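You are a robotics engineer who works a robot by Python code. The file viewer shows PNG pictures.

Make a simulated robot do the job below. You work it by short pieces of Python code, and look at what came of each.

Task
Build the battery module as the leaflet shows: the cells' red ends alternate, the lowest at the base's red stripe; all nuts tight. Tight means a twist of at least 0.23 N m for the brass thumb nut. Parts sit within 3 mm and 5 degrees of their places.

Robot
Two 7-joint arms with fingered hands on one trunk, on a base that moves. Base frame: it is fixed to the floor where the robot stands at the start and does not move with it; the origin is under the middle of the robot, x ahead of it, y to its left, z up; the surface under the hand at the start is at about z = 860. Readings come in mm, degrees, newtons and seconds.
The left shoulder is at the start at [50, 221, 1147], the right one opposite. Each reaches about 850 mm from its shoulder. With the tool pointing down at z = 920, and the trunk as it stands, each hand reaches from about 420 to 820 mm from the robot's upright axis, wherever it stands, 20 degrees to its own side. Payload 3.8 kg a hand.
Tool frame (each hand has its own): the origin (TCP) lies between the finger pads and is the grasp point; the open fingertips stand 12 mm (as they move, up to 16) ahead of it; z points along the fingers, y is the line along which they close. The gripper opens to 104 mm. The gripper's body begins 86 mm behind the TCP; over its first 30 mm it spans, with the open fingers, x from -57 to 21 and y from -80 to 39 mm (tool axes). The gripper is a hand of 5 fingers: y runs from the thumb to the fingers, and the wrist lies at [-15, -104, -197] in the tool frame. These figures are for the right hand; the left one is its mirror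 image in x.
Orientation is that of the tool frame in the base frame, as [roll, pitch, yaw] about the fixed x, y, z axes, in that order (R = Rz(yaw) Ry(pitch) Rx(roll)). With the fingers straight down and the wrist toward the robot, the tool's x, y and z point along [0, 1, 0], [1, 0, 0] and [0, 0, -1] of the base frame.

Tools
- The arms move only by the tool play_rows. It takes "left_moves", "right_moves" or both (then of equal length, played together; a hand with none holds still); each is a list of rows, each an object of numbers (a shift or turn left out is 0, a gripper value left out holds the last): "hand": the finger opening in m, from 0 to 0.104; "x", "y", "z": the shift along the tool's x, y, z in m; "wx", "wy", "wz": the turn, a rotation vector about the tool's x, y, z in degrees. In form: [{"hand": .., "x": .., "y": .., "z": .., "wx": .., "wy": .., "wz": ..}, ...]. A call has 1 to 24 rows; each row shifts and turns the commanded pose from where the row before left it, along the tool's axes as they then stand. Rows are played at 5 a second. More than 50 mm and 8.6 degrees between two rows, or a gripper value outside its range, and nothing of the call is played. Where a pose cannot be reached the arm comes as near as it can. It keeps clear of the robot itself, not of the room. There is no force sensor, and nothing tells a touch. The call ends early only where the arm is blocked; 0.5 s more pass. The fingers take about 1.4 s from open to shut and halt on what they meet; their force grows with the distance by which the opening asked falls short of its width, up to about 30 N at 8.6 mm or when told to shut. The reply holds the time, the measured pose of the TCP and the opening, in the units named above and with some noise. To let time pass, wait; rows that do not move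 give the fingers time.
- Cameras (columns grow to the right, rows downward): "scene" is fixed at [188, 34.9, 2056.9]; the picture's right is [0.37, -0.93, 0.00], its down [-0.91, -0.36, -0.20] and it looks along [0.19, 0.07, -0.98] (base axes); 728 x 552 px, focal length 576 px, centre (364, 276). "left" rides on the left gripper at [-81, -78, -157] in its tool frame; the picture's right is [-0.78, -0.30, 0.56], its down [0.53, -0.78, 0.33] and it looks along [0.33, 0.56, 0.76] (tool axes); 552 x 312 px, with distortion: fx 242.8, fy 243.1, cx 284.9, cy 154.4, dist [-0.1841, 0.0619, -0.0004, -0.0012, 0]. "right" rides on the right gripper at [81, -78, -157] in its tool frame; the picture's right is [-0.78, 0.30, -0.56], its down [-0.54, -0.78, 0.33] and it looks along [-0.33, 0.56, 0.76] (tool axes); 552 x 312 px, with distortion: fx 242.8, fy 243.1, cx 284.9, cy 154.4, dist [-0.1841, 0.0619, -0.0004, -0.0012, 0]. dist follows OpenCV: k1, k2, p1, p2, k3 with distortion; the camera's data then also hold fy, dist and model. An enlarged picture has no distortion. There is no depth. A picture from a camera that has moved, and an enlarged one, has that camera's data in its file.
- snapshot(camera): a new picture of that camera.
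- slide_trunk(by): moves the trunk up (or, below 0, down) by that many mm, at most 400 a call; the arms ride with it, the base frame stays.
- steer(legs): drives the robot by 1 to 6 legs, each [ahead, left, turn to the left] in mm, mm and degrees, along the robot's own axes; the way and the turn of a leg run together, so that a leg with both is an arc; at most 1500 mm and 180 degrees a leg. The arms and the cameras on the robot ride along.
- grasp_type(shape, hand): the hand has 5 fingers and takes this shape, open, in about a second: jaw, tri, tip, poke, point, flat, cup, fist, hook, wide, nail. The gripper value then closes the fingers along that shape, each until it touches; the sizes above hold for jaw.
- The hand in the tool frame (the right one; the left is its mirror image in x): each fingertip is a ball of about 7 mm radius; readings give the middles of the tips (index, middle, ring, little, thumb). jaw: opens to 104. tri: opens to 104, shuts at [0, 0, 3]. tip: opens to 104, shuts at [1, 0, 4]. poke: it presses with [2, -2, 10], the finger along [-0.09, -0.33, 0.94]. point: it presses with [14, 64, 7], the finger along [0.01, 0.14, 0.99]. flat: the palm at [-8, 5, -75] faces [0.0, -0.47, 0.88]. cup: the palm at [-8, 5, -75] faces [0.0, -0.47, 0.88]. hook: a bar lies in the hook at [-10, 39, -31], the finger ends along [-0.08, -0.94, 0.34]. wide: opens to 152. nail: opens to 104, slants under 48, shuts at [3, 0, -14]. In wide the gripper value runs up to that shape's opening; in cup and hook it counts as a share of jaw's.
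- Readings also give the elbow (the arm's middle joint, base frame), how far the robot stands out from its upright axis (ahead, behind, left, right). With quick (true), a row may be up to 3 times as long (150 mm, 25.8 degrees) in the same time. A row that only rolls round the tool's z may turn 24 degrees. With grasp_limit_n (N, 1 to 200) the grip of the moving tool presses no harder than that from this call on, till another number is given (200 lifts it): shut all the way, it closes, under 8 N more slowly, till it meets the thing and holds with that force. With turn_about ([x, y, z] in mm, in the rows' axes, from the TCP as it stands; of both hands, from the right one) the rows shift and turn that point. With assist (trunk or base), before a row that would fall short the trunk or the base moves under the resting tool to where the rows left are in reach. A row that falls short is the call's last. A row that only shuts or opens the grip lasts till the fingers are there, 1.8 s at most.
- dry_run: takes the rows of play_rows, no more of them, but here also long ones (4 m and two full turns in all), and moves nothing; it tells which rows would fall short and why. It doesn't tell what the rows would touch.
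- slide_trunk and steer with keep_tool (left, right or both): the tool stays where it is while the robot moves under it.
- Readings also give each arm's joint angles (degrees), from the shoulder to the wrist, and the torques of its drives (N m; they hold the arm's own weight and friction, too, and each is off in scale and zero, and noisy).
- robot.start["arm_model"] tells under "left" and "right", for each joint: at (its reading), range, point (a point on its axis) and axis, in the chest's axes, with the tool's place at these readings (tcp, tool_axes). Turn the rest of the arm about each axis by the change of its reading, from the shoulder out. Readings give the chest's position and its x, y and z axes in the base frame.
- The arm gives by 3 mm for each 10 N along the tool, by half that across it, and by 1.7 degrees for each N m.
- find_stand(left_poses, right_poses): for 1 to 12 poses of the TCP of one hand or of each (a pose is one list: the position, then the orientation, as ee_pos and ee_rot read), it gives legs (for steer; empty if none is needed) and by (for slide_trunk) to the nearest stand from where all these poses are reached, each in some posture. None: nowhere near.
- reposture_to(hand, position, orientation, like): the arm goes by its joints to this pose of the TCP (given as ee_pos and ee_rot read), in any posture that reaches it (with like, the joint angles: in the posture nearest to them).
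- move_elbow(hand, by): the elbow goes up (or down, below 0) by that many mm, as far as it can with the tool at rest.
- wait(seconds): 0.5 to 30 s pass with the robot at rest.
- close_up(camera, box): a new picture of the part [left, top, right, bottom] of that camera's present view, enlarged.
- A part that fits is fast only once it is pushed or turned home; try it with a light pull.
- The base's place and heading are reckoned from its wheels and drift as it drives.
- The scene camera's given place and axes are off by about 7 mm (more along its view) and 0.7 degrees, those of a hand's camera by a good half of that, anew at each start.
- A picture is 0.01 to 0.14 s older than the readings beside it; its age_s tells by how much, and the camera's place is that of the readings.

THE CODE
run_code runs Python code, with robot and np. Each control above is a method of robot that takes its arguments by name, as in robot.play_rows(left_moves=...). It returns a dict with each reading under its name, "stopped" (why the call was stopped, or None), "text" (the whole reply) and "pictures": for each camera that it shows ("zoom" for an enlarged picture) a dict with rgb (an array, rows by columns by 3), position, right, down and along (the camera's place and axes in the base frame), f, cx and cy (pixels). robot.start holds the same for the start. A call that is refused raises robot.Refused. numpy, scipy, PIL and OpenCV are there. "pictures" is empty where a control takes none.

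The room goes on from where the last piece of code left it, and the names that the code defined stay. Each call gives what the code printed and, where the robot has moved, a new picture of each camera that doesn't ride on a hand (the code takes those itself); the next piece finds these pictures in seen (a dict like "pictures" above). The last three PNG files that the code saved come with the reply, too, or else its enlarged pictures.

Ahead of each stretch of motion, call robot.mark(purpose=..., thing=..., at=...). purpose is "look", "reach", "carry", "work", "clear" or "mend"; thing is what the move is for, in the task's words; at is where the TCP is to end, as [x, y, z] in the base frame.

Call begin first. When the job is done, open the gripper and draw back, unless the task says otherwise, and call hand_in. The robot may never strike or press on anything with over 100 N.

Request:
begin()

```text
The code runs in /workdir/runs/start0.
t: 0.0
left_ee_pos: [429.1, 274.1, 1123.6]
left_ee_rot: [179.9, 0.1, 90.1]
left_gripper_width: 103.6
left_shape: jaw
left_fingertips: [[-5.6, 57.8, 3.9], [11.0, 59.4, 4.4], [28.1, 59.8, -0.3], [43.0, 57.1, -19.0], [0.5, -58.3, 1.9]]
left_joint angles: [61.6, 59.2, -12.1, 126.9, 69.1, -112.2, 40.6]
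left_joint torques: [10.99, 4.49, 5.12, -0.47, -0.51, 0.66, -0.03]
left_elbow: [194.4, 469.2, 1076.0]
right_ee_pos: [418.2, -100.7, 1118.7]
right_ee_rot: [-179.9, -0.1, 90.0]
right_gripper_width: 103.6
right_shape: jaw
right_fingertips: [[6.0, 57.3, 3.5], [-10.8, 58.9, 4.9], [-28.4, 58.7, 0.3], [-42.8, 57.1, -18.8], [-1.0, -58.7, 1.9]]
right_joint angles: [93.3, 41.3, -51.9, 127.2, -111.0, 113.2, -108.9]
right_joint torques: [10.38, 0.82, 6.04, -1.87, -0.61, -0.21, -0.2]
right_elbow: [282.6, -395.2, 1148.5]
trunk travel left (down, up): [-225.0, 231.0]
robot x, y, heading: [-1.1, -0.1, -0.0]
stands out: [505.0, 316.0, 549.0, 466.0]
chest position: [10.9, -0.3, 1152.1]
chest axes: [[0.99, 0.0, -0.1411], [0.0, 1.0, 0.0], [0.1411, 0.0, 0.99]]
at 0 s; pictures: scene
```

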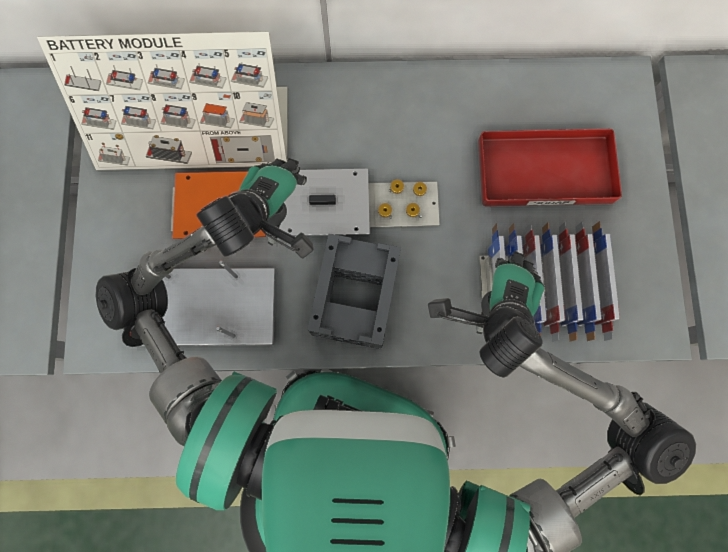

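```python
from PIL import Image
import cv2, os
print(os.getcwd())
print({k:(v if k not in('pictures',) else None) for k,v in robot.start.items() if k!='text'})
def sv(p,name,scale=1):
    im=Image.fromarray(p['rgb'] if isinstance(p,dict) else p)
    if scale!=1: im=im.resize((int(im.width*scale),int(im.height*scale)),Image.LANCZOS)
    im.save(name)
r=robot.close_up(camera='scene',box=[30,25,290,175])
print(r['pictures'].keys(), {k:v for k,v in r['pictures']['zoom'].items() if k!='rgb'}, r['pictures']['zoom']['rgb'].shape)
sv(r['pictures']['zoom'],'leaf.png')
```

```text
/workdir/runs/start0
{'stopped': None, 't': 0.0, 'left_ee_pos': [429.1, 274.1, 1123.6], 'left_ee_rot': [179.9, 0.1, 90.1], 'left_gripper_width': 103.6, 'left_shape': 'jaw', 'left_fingertips': [[-5.6, 57.8, 3.9], [11.0, 59.4, 4.4], [28.1, 59.8, -0.3], [43.0, 57.1, -19.0], [0.5, -58.3, 1.9]], 'left_joint angles': [61.6, 59.2, -12.1, 126.9, 69.1, -112.2, 40.6], 'left_joint torques': [10.99, 4.49, 5.12, -0.47, -0.51, 0.66, -0.03], 'left_elbow': [194.4, 469.2, 1076.0], 'right_ee_pos': [418.2, -100.7, 1118.7], 'right_ee_rot': [-179.9, -0.1, 90.0], 'right_gripper_width': 103.6, 'right_shape': 'jaw', 'right_fingertips': [[6.0, 57.3, 3.5], [-10.8, 58.9, 4.9], [-28.4, 58.7, 0.3], [-42.8, 57.1, -18.8], [-1.0, -58.7, 1.9]], 'right_joint angles': [93.3, 41.3, -51.9, 127.2, -111.0, 113.2, -108.9], 'right_joint torques': [10.38, 0.82, 6.04, -1.87, -0.61, -0.21, -0.2], 'right_elbow': [282.6, -395.2, 1148.5], 'trunk travel left (down, up)': [-225.0, 231.0], 'robot x, y, heading': [-1.1, -0.1, -0.0], 'stands out': [505.0, 316.0, 549.0, 466.0], 'chest position': [10.9, -0.3, 1152.1], 'chest axes': [[0.99, 0.0, -0.1411], [0.0, 1.0, 0.0], [0.1411, 0.0, 0.99]], 'pictures': None, 'arm_model': {'left': {'at': [61.59, 59.23, -12.15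, 126.93, 69.15, -112.22, 40.6], 'range': [[-66.0, 170.0], [-23.0, 147.0], [-147.0, 147.0], [2.0, 144.0], [-164.0, 164.0], [-115.0, 115.0], [-172.0, 172.0]], 'point': [[39.7, 152.0, 0.2], [39.7, 221.0, 0.2], [79.1, 296.3, -21.1], [189.6, 468.8, -47.9], [235.3, 424.0, 40.4], [286.2, 289.6, 211.0], [325.2, 289.6, 172.1]], 'axis': [[0.0, -1.0, 0.0], [0.4756, 0.0, 0.8797], [-0.4501, -0.8592, 0.2433], [0.6388, -0.5002, -0.5846], [-0.2284, 0.6023, -0.7649], [-0.4592, -0.7594, -0.4609], [-0.7084, -0.0001, 0.7058]], 'slides': [False, False, False, False, False, False, False], 'tcp': [417.4, 274.6, 30.4], 'tool_axes': [[-0.0002, 1.0, -0.0001], [0.99, 0.0002, 0.141], [0.141, -0.0001, -0.99]]}, 'right': {'at': [93.33, 41.3, -51.87, 127.16, -110.96, 113.17, -108.91], 'range': [[-66.0, 170.0], [-23.0, 147.0], [-147.0, 147.0], [2.0, 144.0], [-164.0, 164.0], [-115.0, 115.0], [-172.0, 172.0]], 'point': [[39.7, -152.1, 0.2], [39.7, -221.2, 0.2], [105.4, -279.0, 4.1], [273.0, -396.4, 32.1], [292.1, -310.1, 96.0], [276.8, -116.2, 205.1], [315.7, -116.2, 166.2]], 'axis': [[0.0, -1.0, 0.0], [0.0583, 0.0, -0.9983], [0.75, -0.66, 0.0438], [-0.4527, -0.4639, 0.7615], [-0.0686, 0.8696, 0.4889], [-0.6683, 0.3238, -0.6697], [0.708, 0.0004, -0.7062]], 'slides': [False, False, False, False, False, False, False], 'tcp': [407.9, -101.1, 24.4], 'tool_axes': [[-0.0005, 1.0, 0.0001], [0.9901, 0.0005, 0.1404], [0.1404, 0.0001, -0.9901]]}}}
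dict_keys(['zoom']) {'position': array([ 188. ,   34.9, 2056.9]), 'right': array([ 0.3685, -0.9296,  0.    ]), 'down': array([-0.9109, -0.3611, -0.1998]), 'along': array([ 0.1857,  0.0736, -0.9798]), 'f': 1613.0, 'cx': 935.2, 'cy': 768.8, 'age_s': 0.033} (552, 728, 3)
at 0 s; pictures: leaf.png
```

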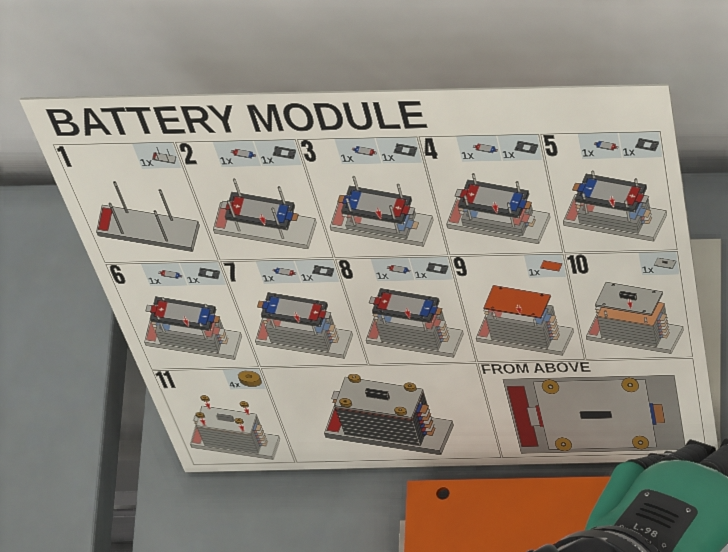

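```python
def cu(box,name,cam='scene',scale=1):
    r=robot.close_up(camera=cam,box=box); p=r['pictures']['zoom']; sv(p,name,scale); return p
p=cu([45,45,165,135],'l1.png',scale=2)
p=cu([155,45,275,135],'l2.png',scale=2)
p=cu([80,100,280,175],'l3.png',scale=2)
```

```text
at 0 s; pictures: l1.png, l2.png, l3.png
```

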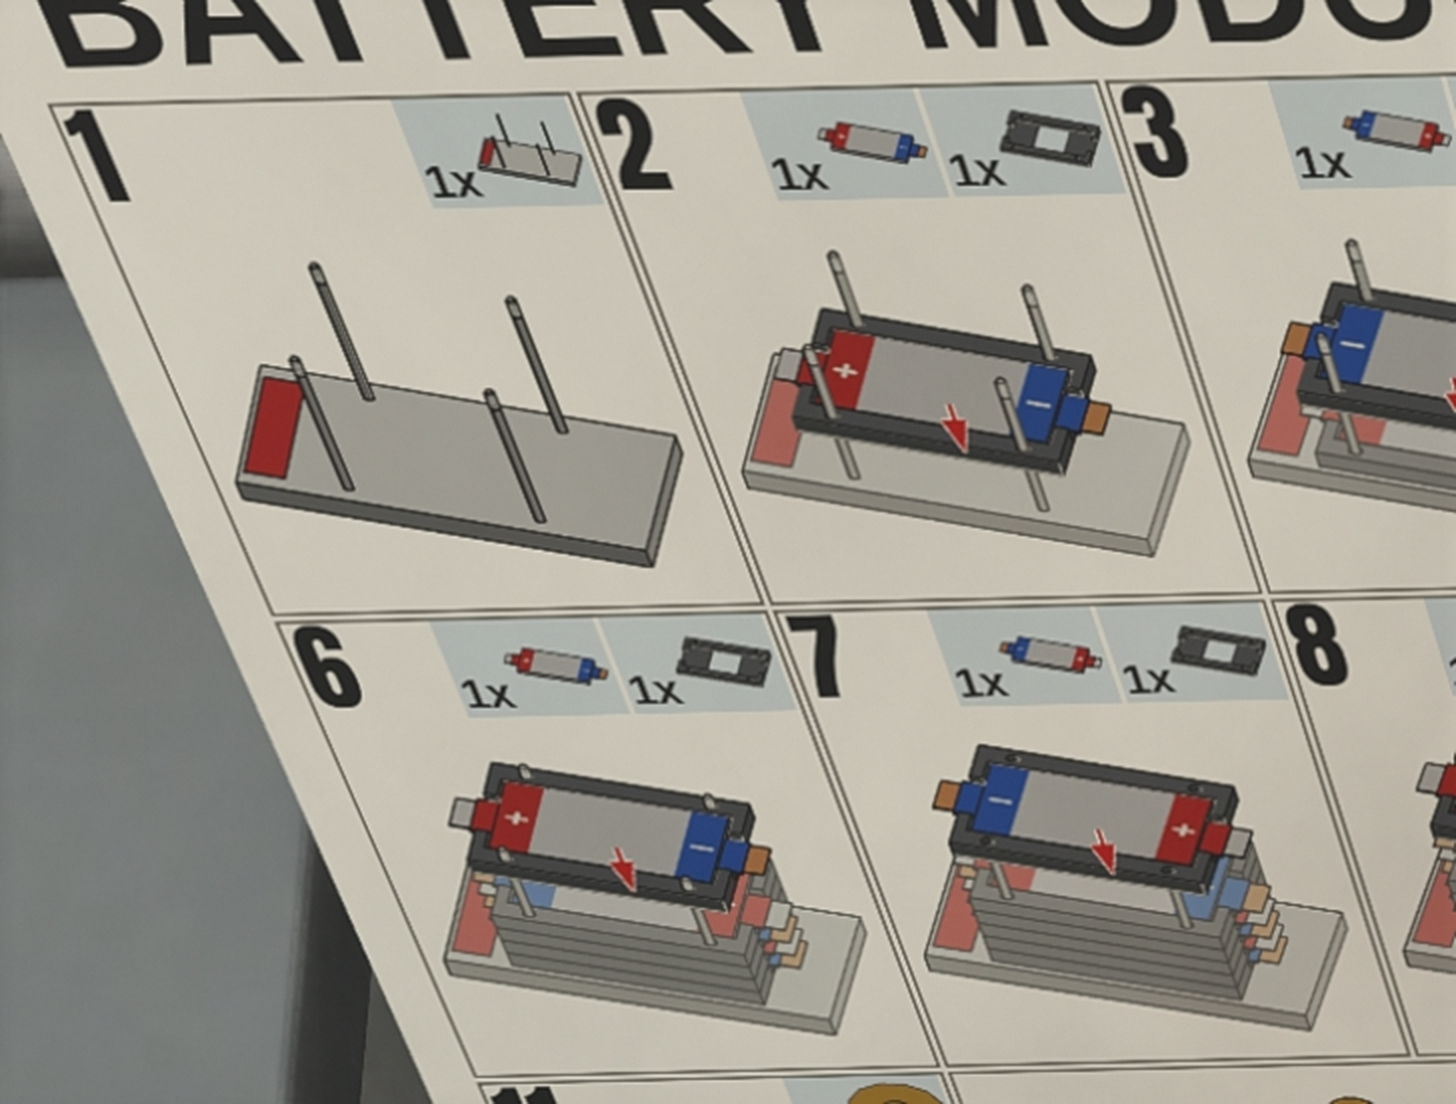

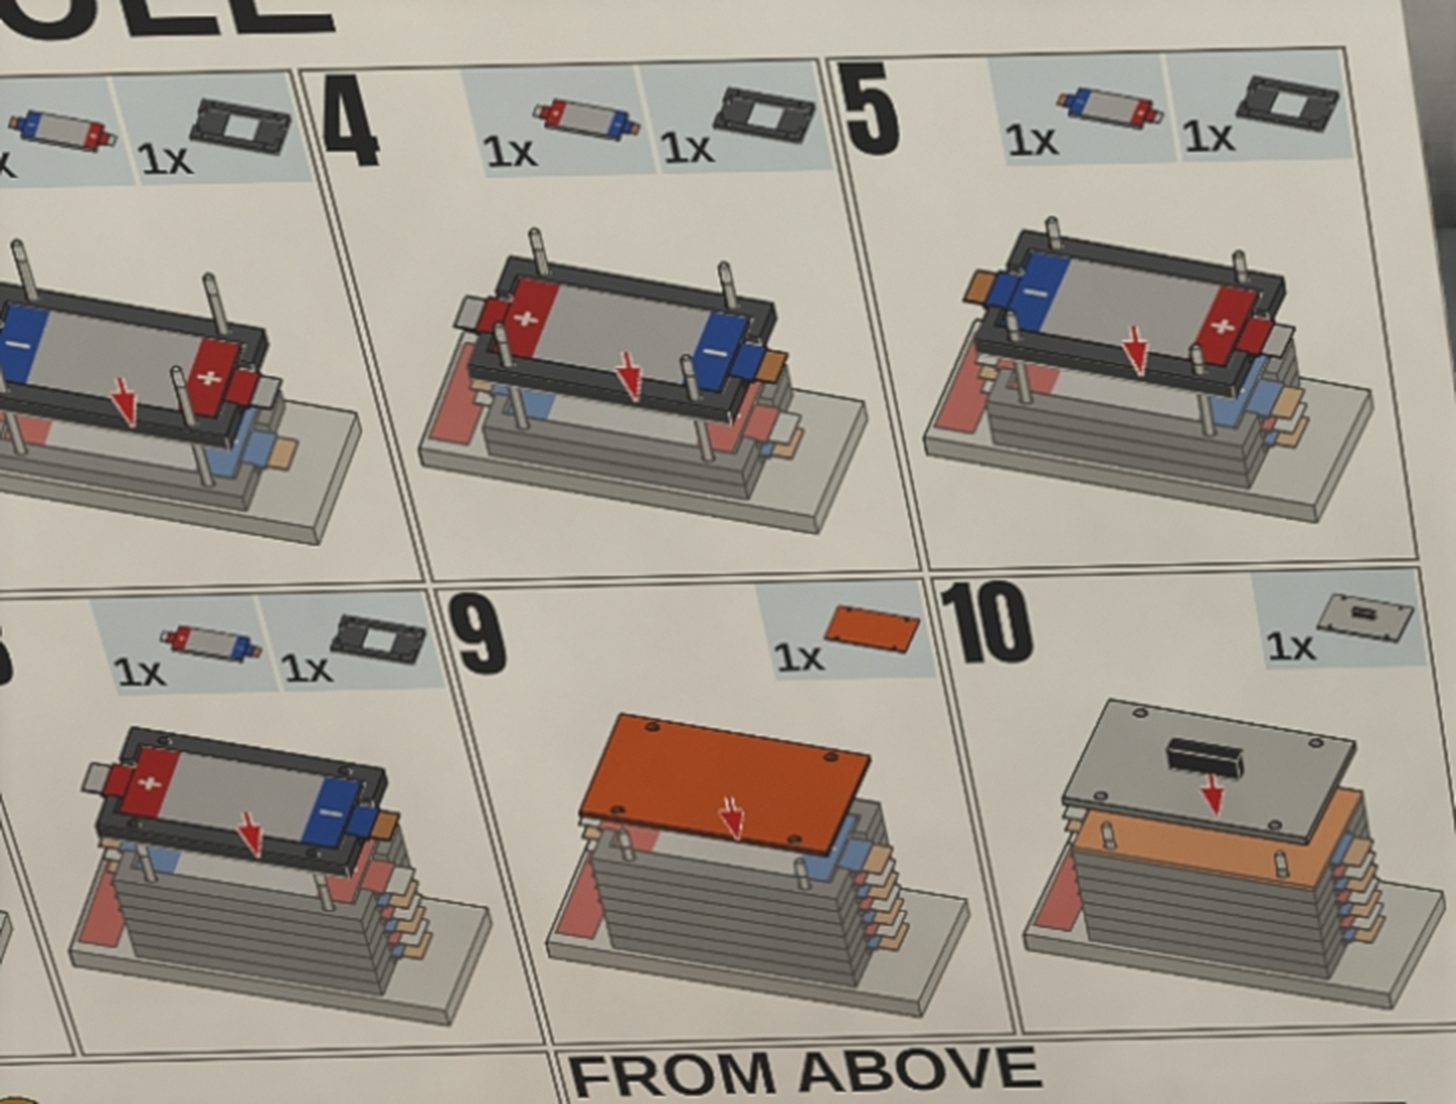

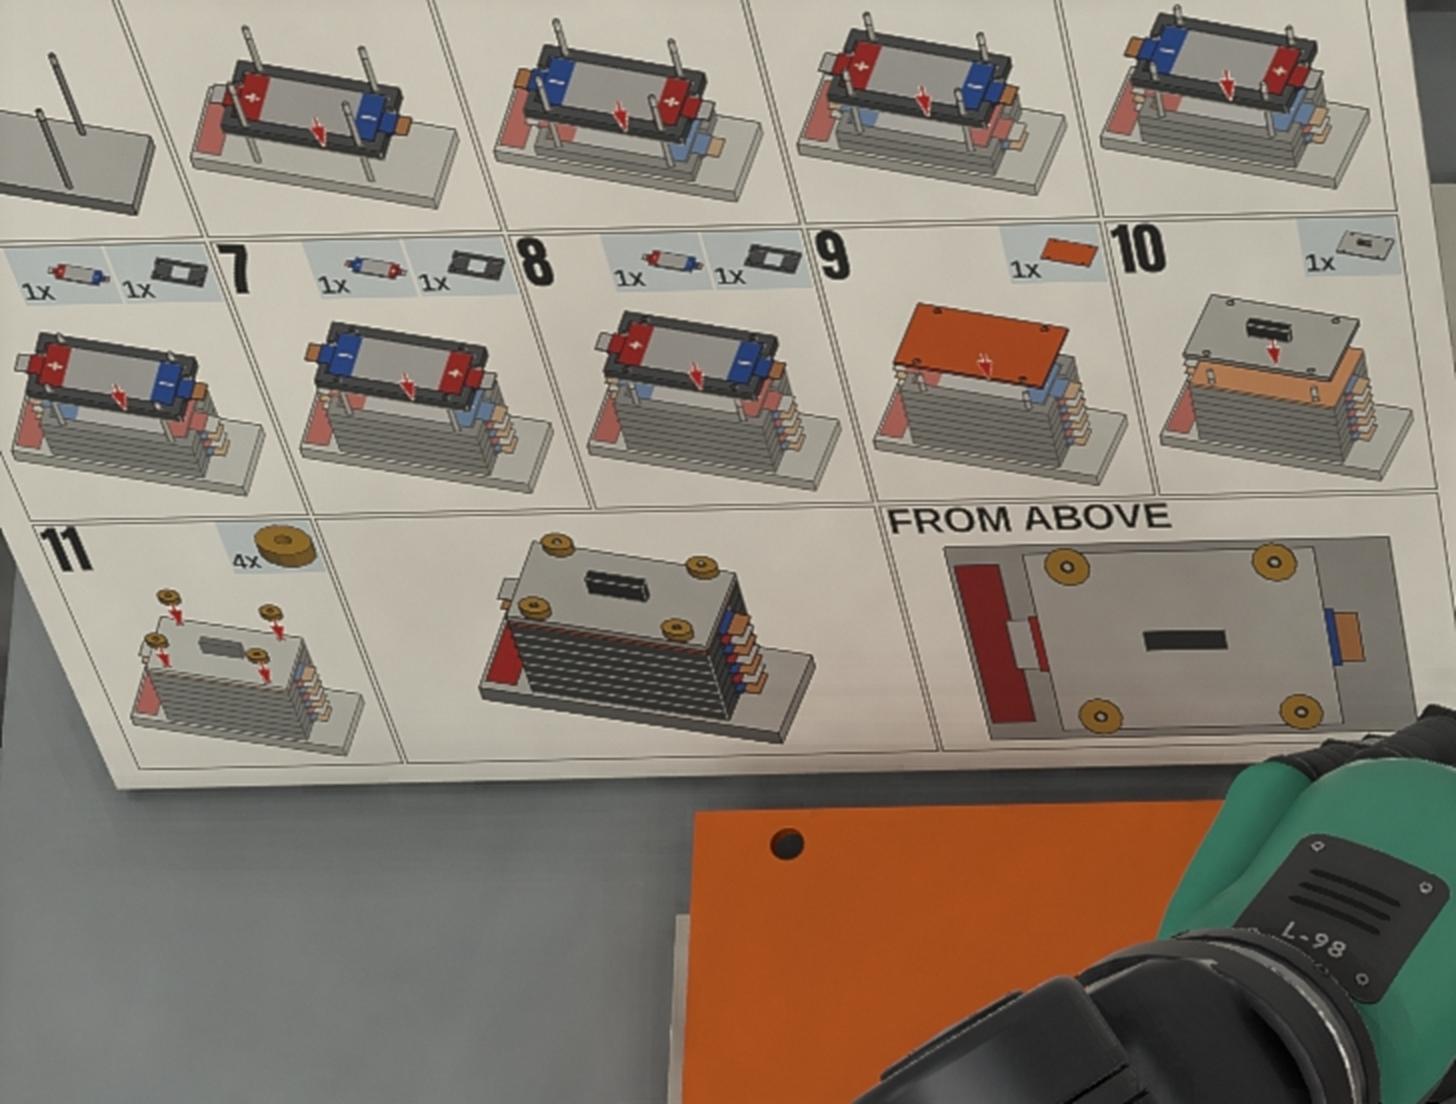

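```python
p=cu([290,225,420,355],'a1.png',scale=2)
p=cu([465,210,635,350],'a2.png',scale=2)
p=cu([130,245,290,365],'a3.png',scale=2)
```

```text
at 0 s; pictures: a1.png, a2.png, a3.png
```

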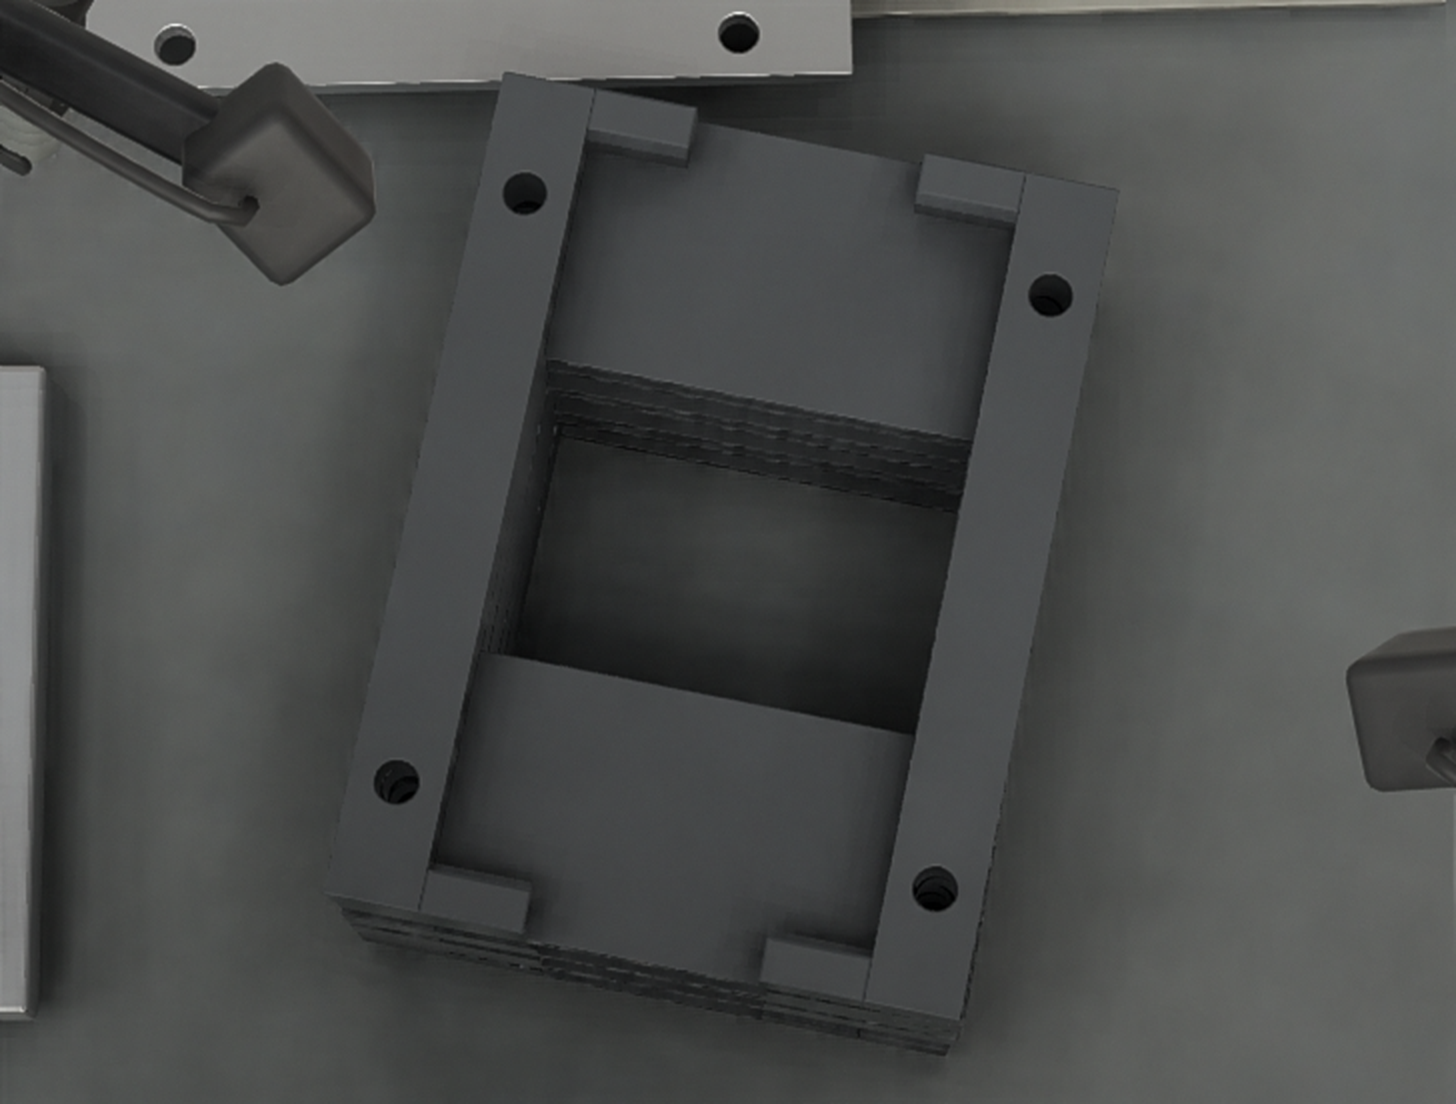

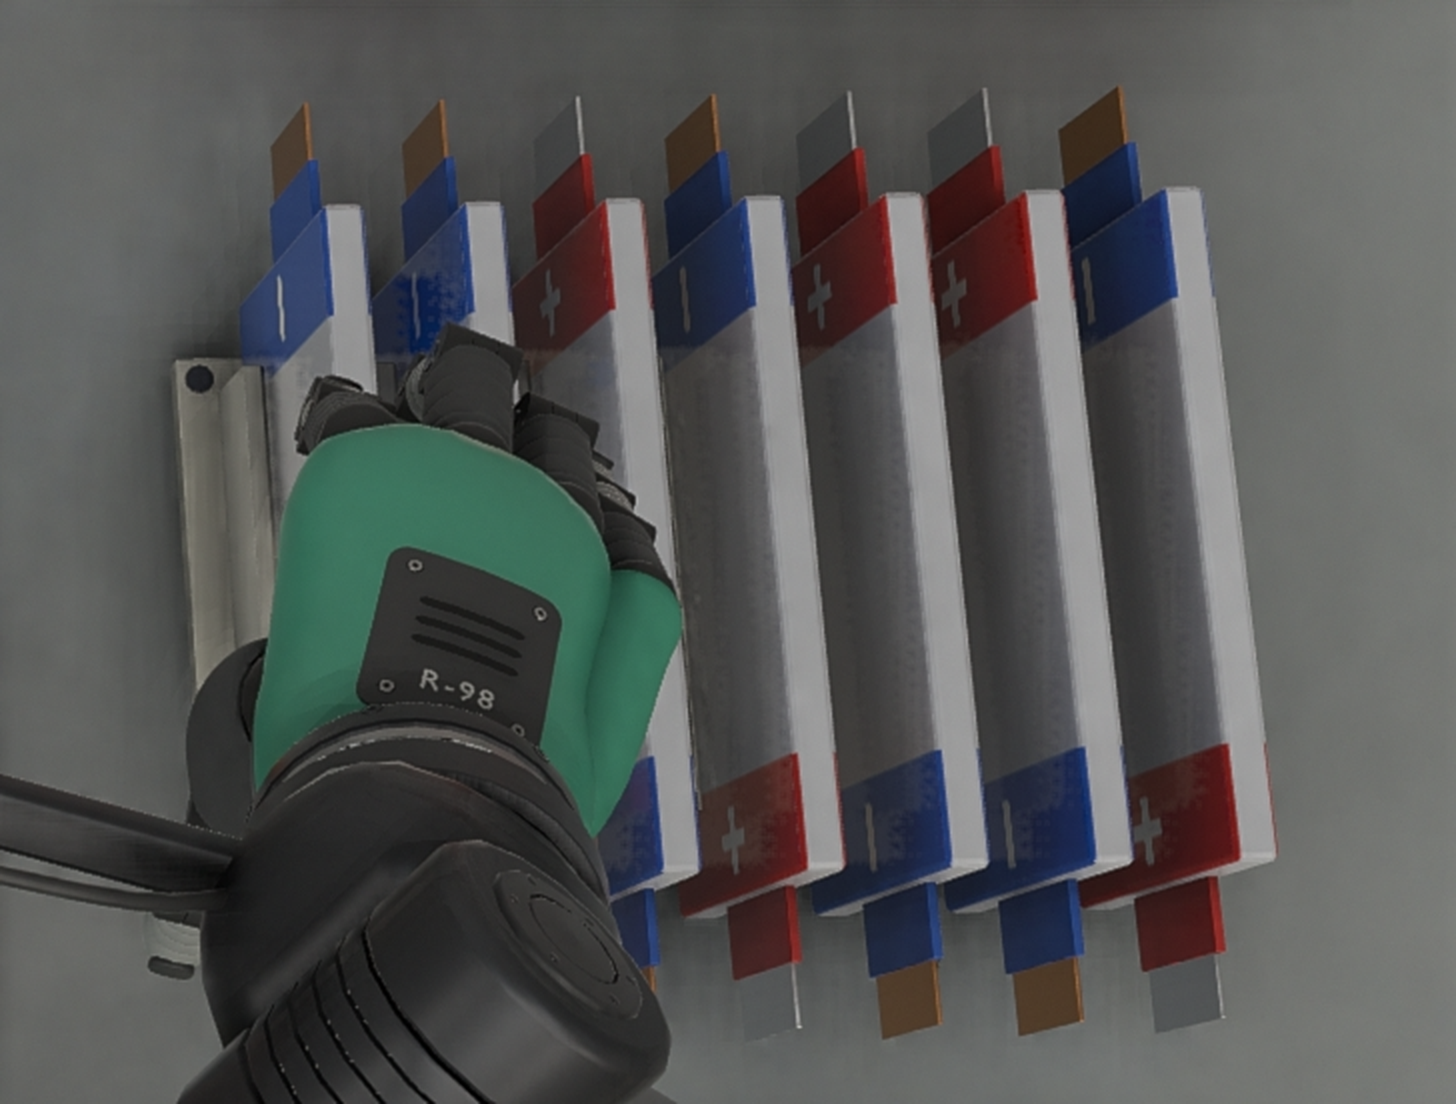

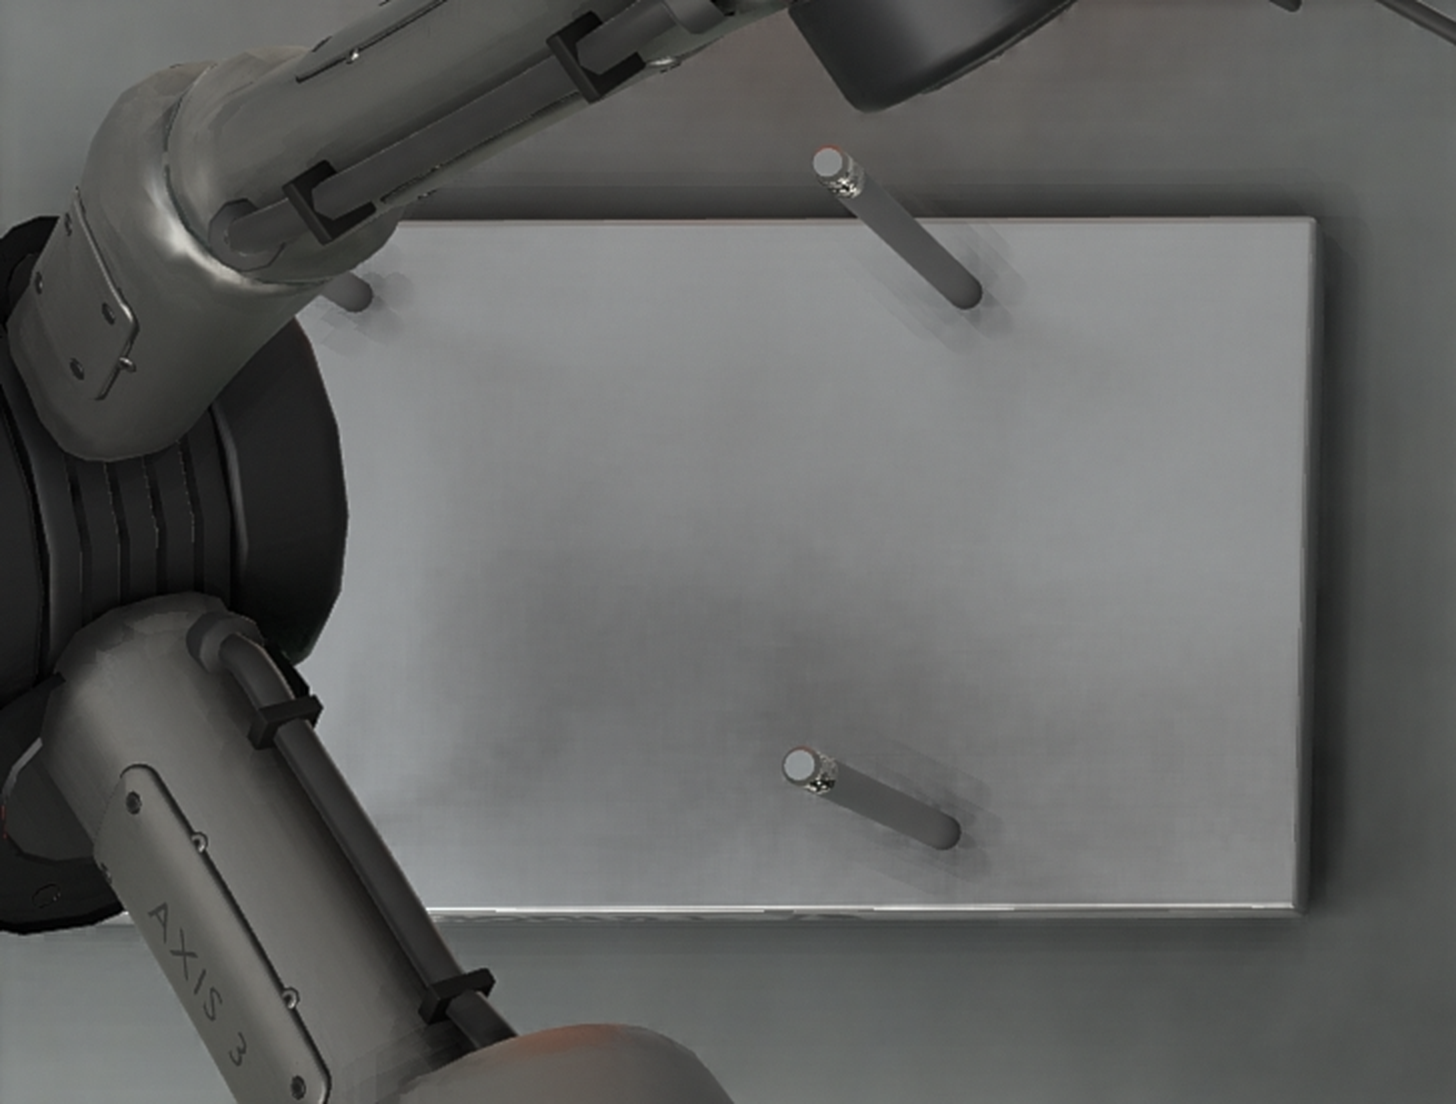

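```python
p=cu([330,155,450,245],'a4.png',scale=2)
p=cu([465,115,635,235],'a5.png',scale=2)
p=cu([160,145,380,260],'a6.png',scale=2)
```

```text
at 0 s; pictures: a4.png, a5.png, a6.png
```

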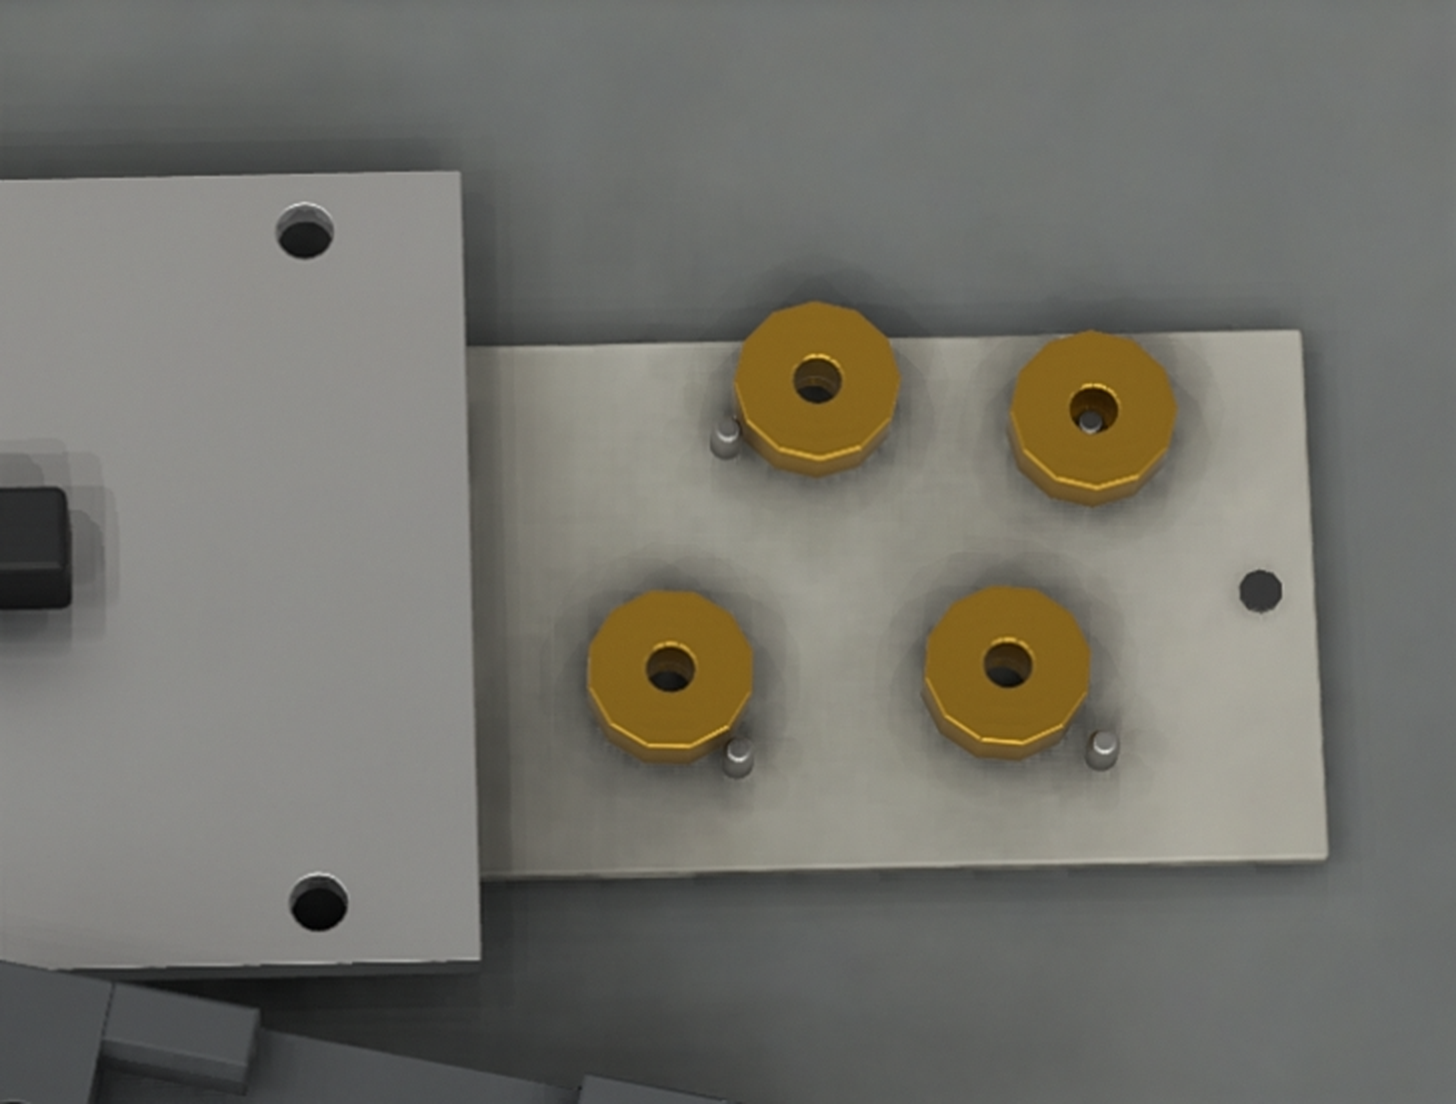

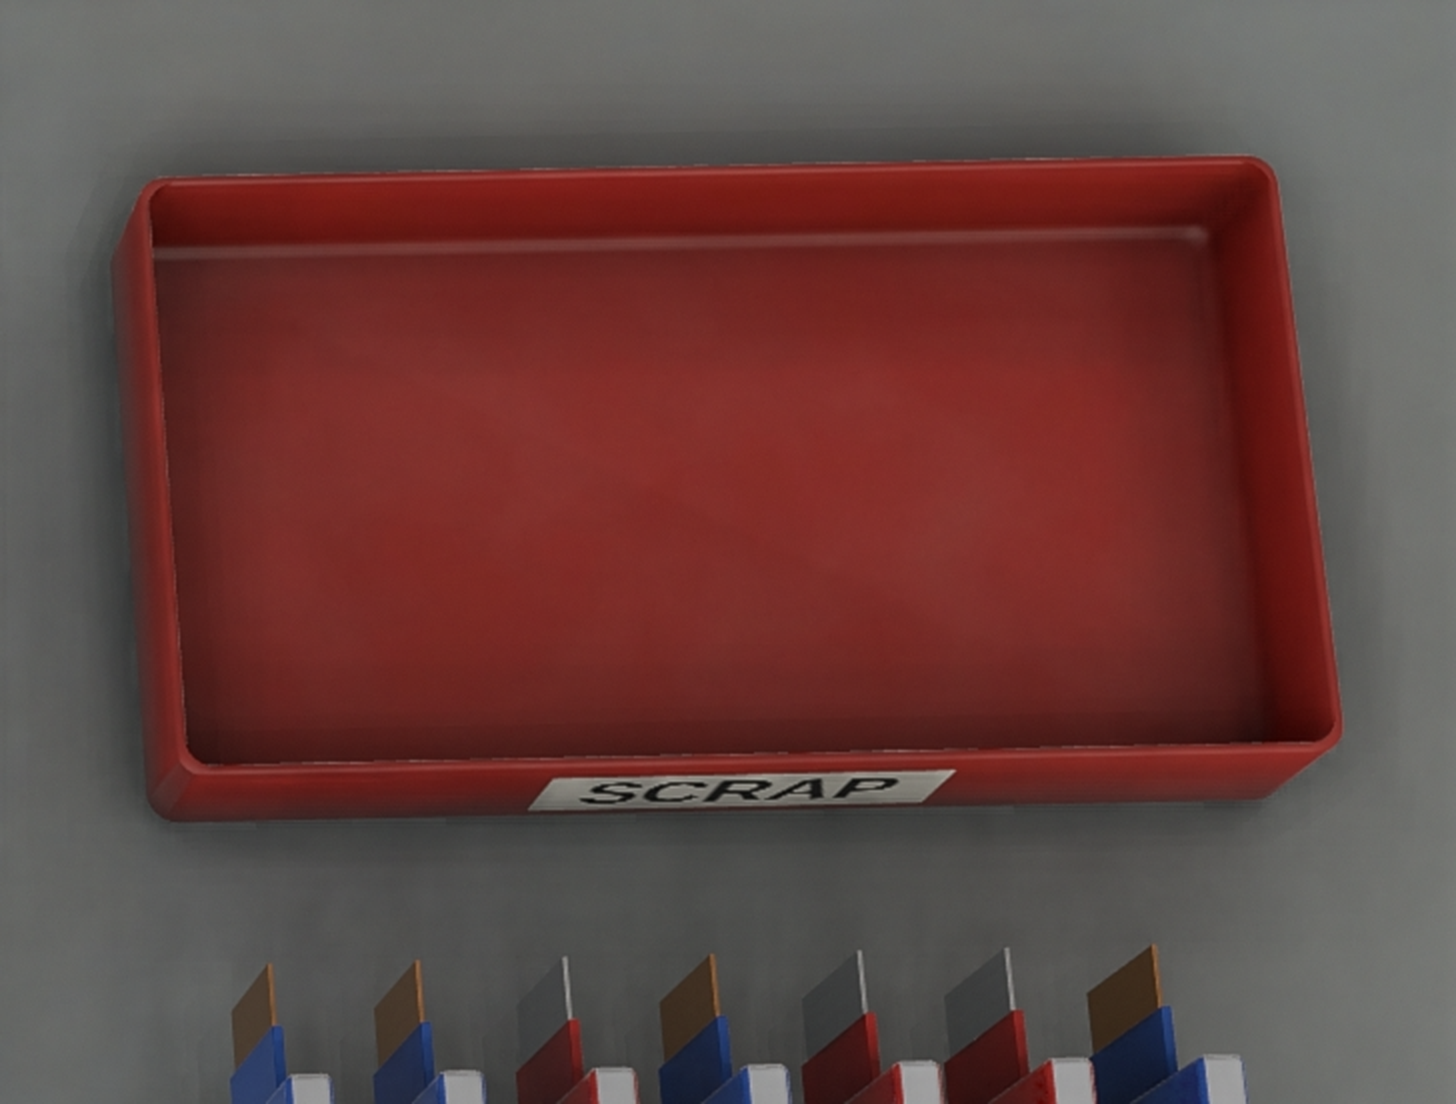

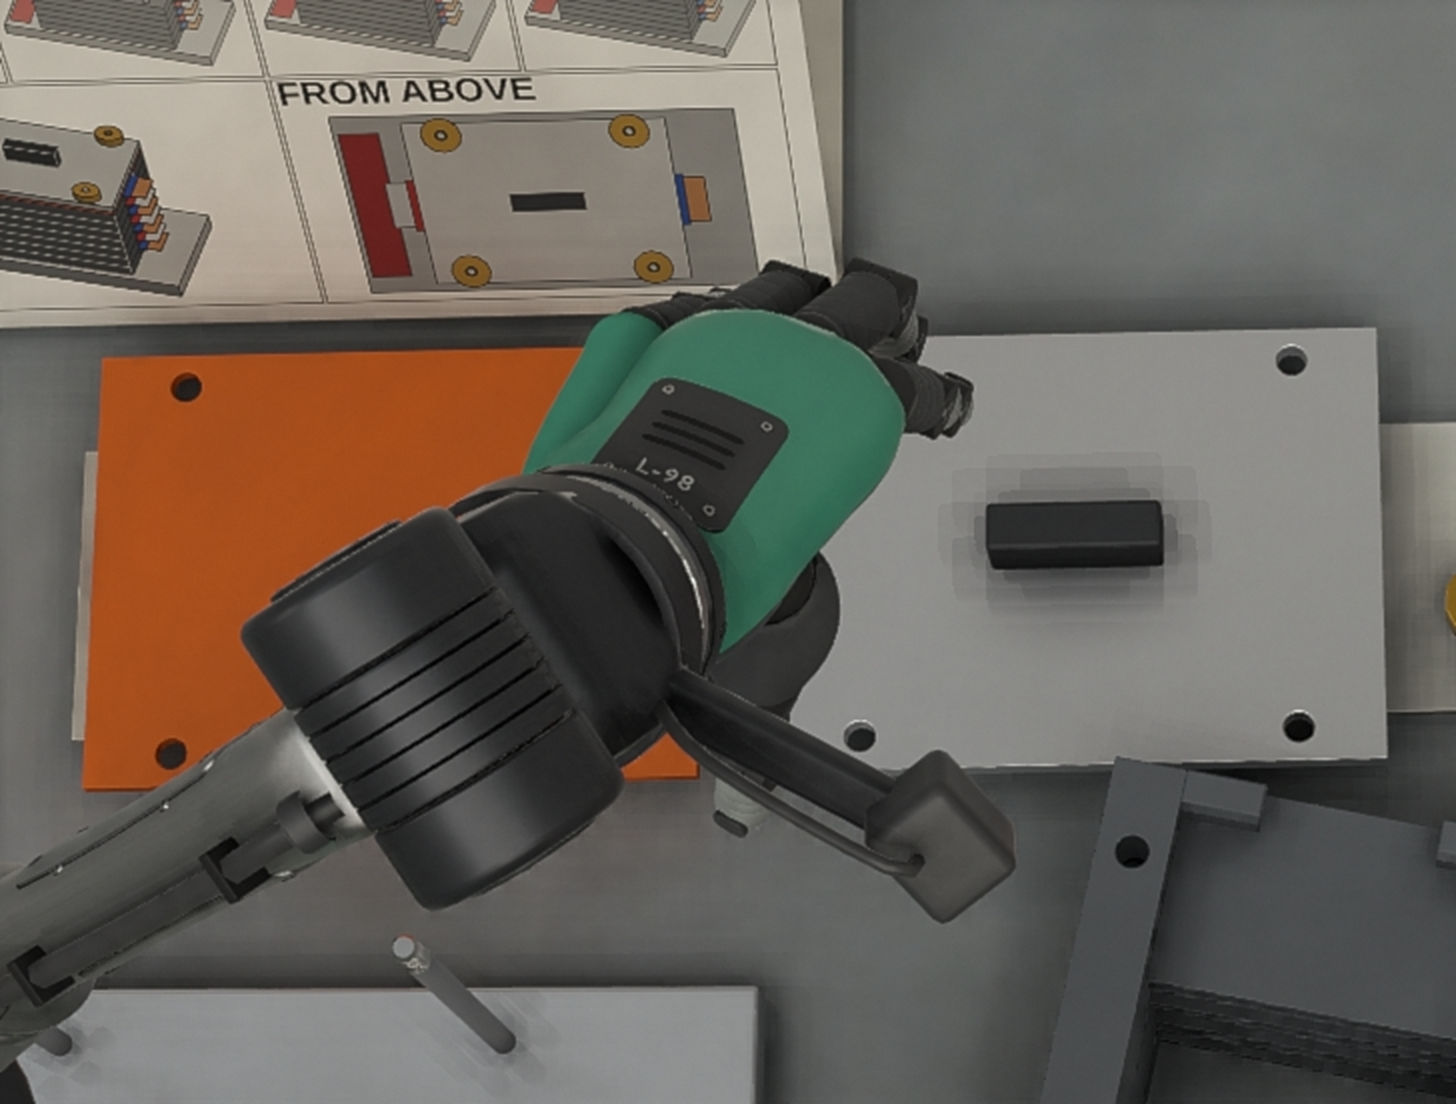

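```python
L0=robot.snapshot(camera='left'); R0=robot.snapshot(camera='right')
print(L0['text']); 
L0=L0['pictures']['left']; R0=R0['pictures']['right']
print({k:v for k,v in L0.items() if k!='rgb'})
print({k:v for k,v in R0.items() if k!='rgb'})
sv(L0,'L0.png',2.5); sv(R0,'R0.png',2.5)
print(robot.start['text'])
import time
```

```text
taken
{'position': array([ 350.6,  194.2, 1279.1]), 'right': array([-0.2963, -0.7768, -0.5557]), 'down': array([-0.7771,  0.5344, -0.3327]), 'along': array([ 0.5553,  0.3333, -0.7619]), 'f': 242.8, 'cx': 284.9, 'cy': 154.4, 'fy': 243.1, 'dist': array([-0.1841,  0.0619, -0.0004, -0.0012,  0.    ]), 'model': 'radial', 'age_s': 0.028}
{'position': array([ 339.9,  -20.6, 1274.2]), 'right': array([ 0.2965, -0.7768,  0.5556]), 'down': array([-0.7774, -0.5343, -0.3321]), 'along': array([ 0.5548, -0.3334, -0.7623]), 'f': 242.8, 'cx': 284.9, 'cy': 154.4, 'fy': 243.1, 'dist': array([-0.1841,  0.0619, -0.0004, -0.0012,  0.    ]), 'model': 'radial', 'age_s': 0.019}
t: 0.0
left_ee_pos: [429.1, 274.1, 1123.6]
left_ee_rot: [179.9, 0.1, 90.1]
left_gripper_width: 103.6
left_shape: jaw
left_fingertips: [[-5.6, 57.8, 3.9], [11.0, 59.4, 4.4], [28.1, 59.8, -0.3], [43.0, 57.1, -19.0], [0.5, -58.3, 1.9]]
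left_joint angles: [61.6, 59.2, -12.1, 126.9, 69.1, -112.2, 40.6]
left_joint torques: [10.99, 4.49, 5.12, -0.47, -0.51, 0.66, -0.03]
left_elbow: [194.4, 469.2, 1076.0]
right_ee_pos: [418.2, -100.7, 1118.7]
right_ee_rot: [-179.9, -0.1, 90.0]
right_gripper_width: 103.6
right_shape: jaw
right_fingertips: [[6.0, 57.3, 3.5], [-10.8, 58.9, 4.9], [-28.4, 58.7, 0.3], [-42.8, 57.1, -18.8], [-1.0, -58.7, 1.9]]
right_joint angles: [93.3, 41.3, -51.9, 127.2, -111.0, 113.2, -108.9]
right_joint torques: [10.38, 0.82, 6.04, -1.87, -0.61, -0.21, -0.2]
right_elbow: [282.6, -395.2, 1148.5]
trunk travel left (down, up): [-225.0, 231.0]
robot x, y, heading: [-1.1, -0.1, -0.0]
stands out: [505.0, 316.0, 549.0, 466.0]
chest position: [10.9, -0.3, 1152.1]
chest axes: [[0.99, 0.0, -0.1411], [0.0, 1.0, 0.0], [0.1411, 0.0, 0.99]]
at 0 s; pictures: L0.png, R0.png
```

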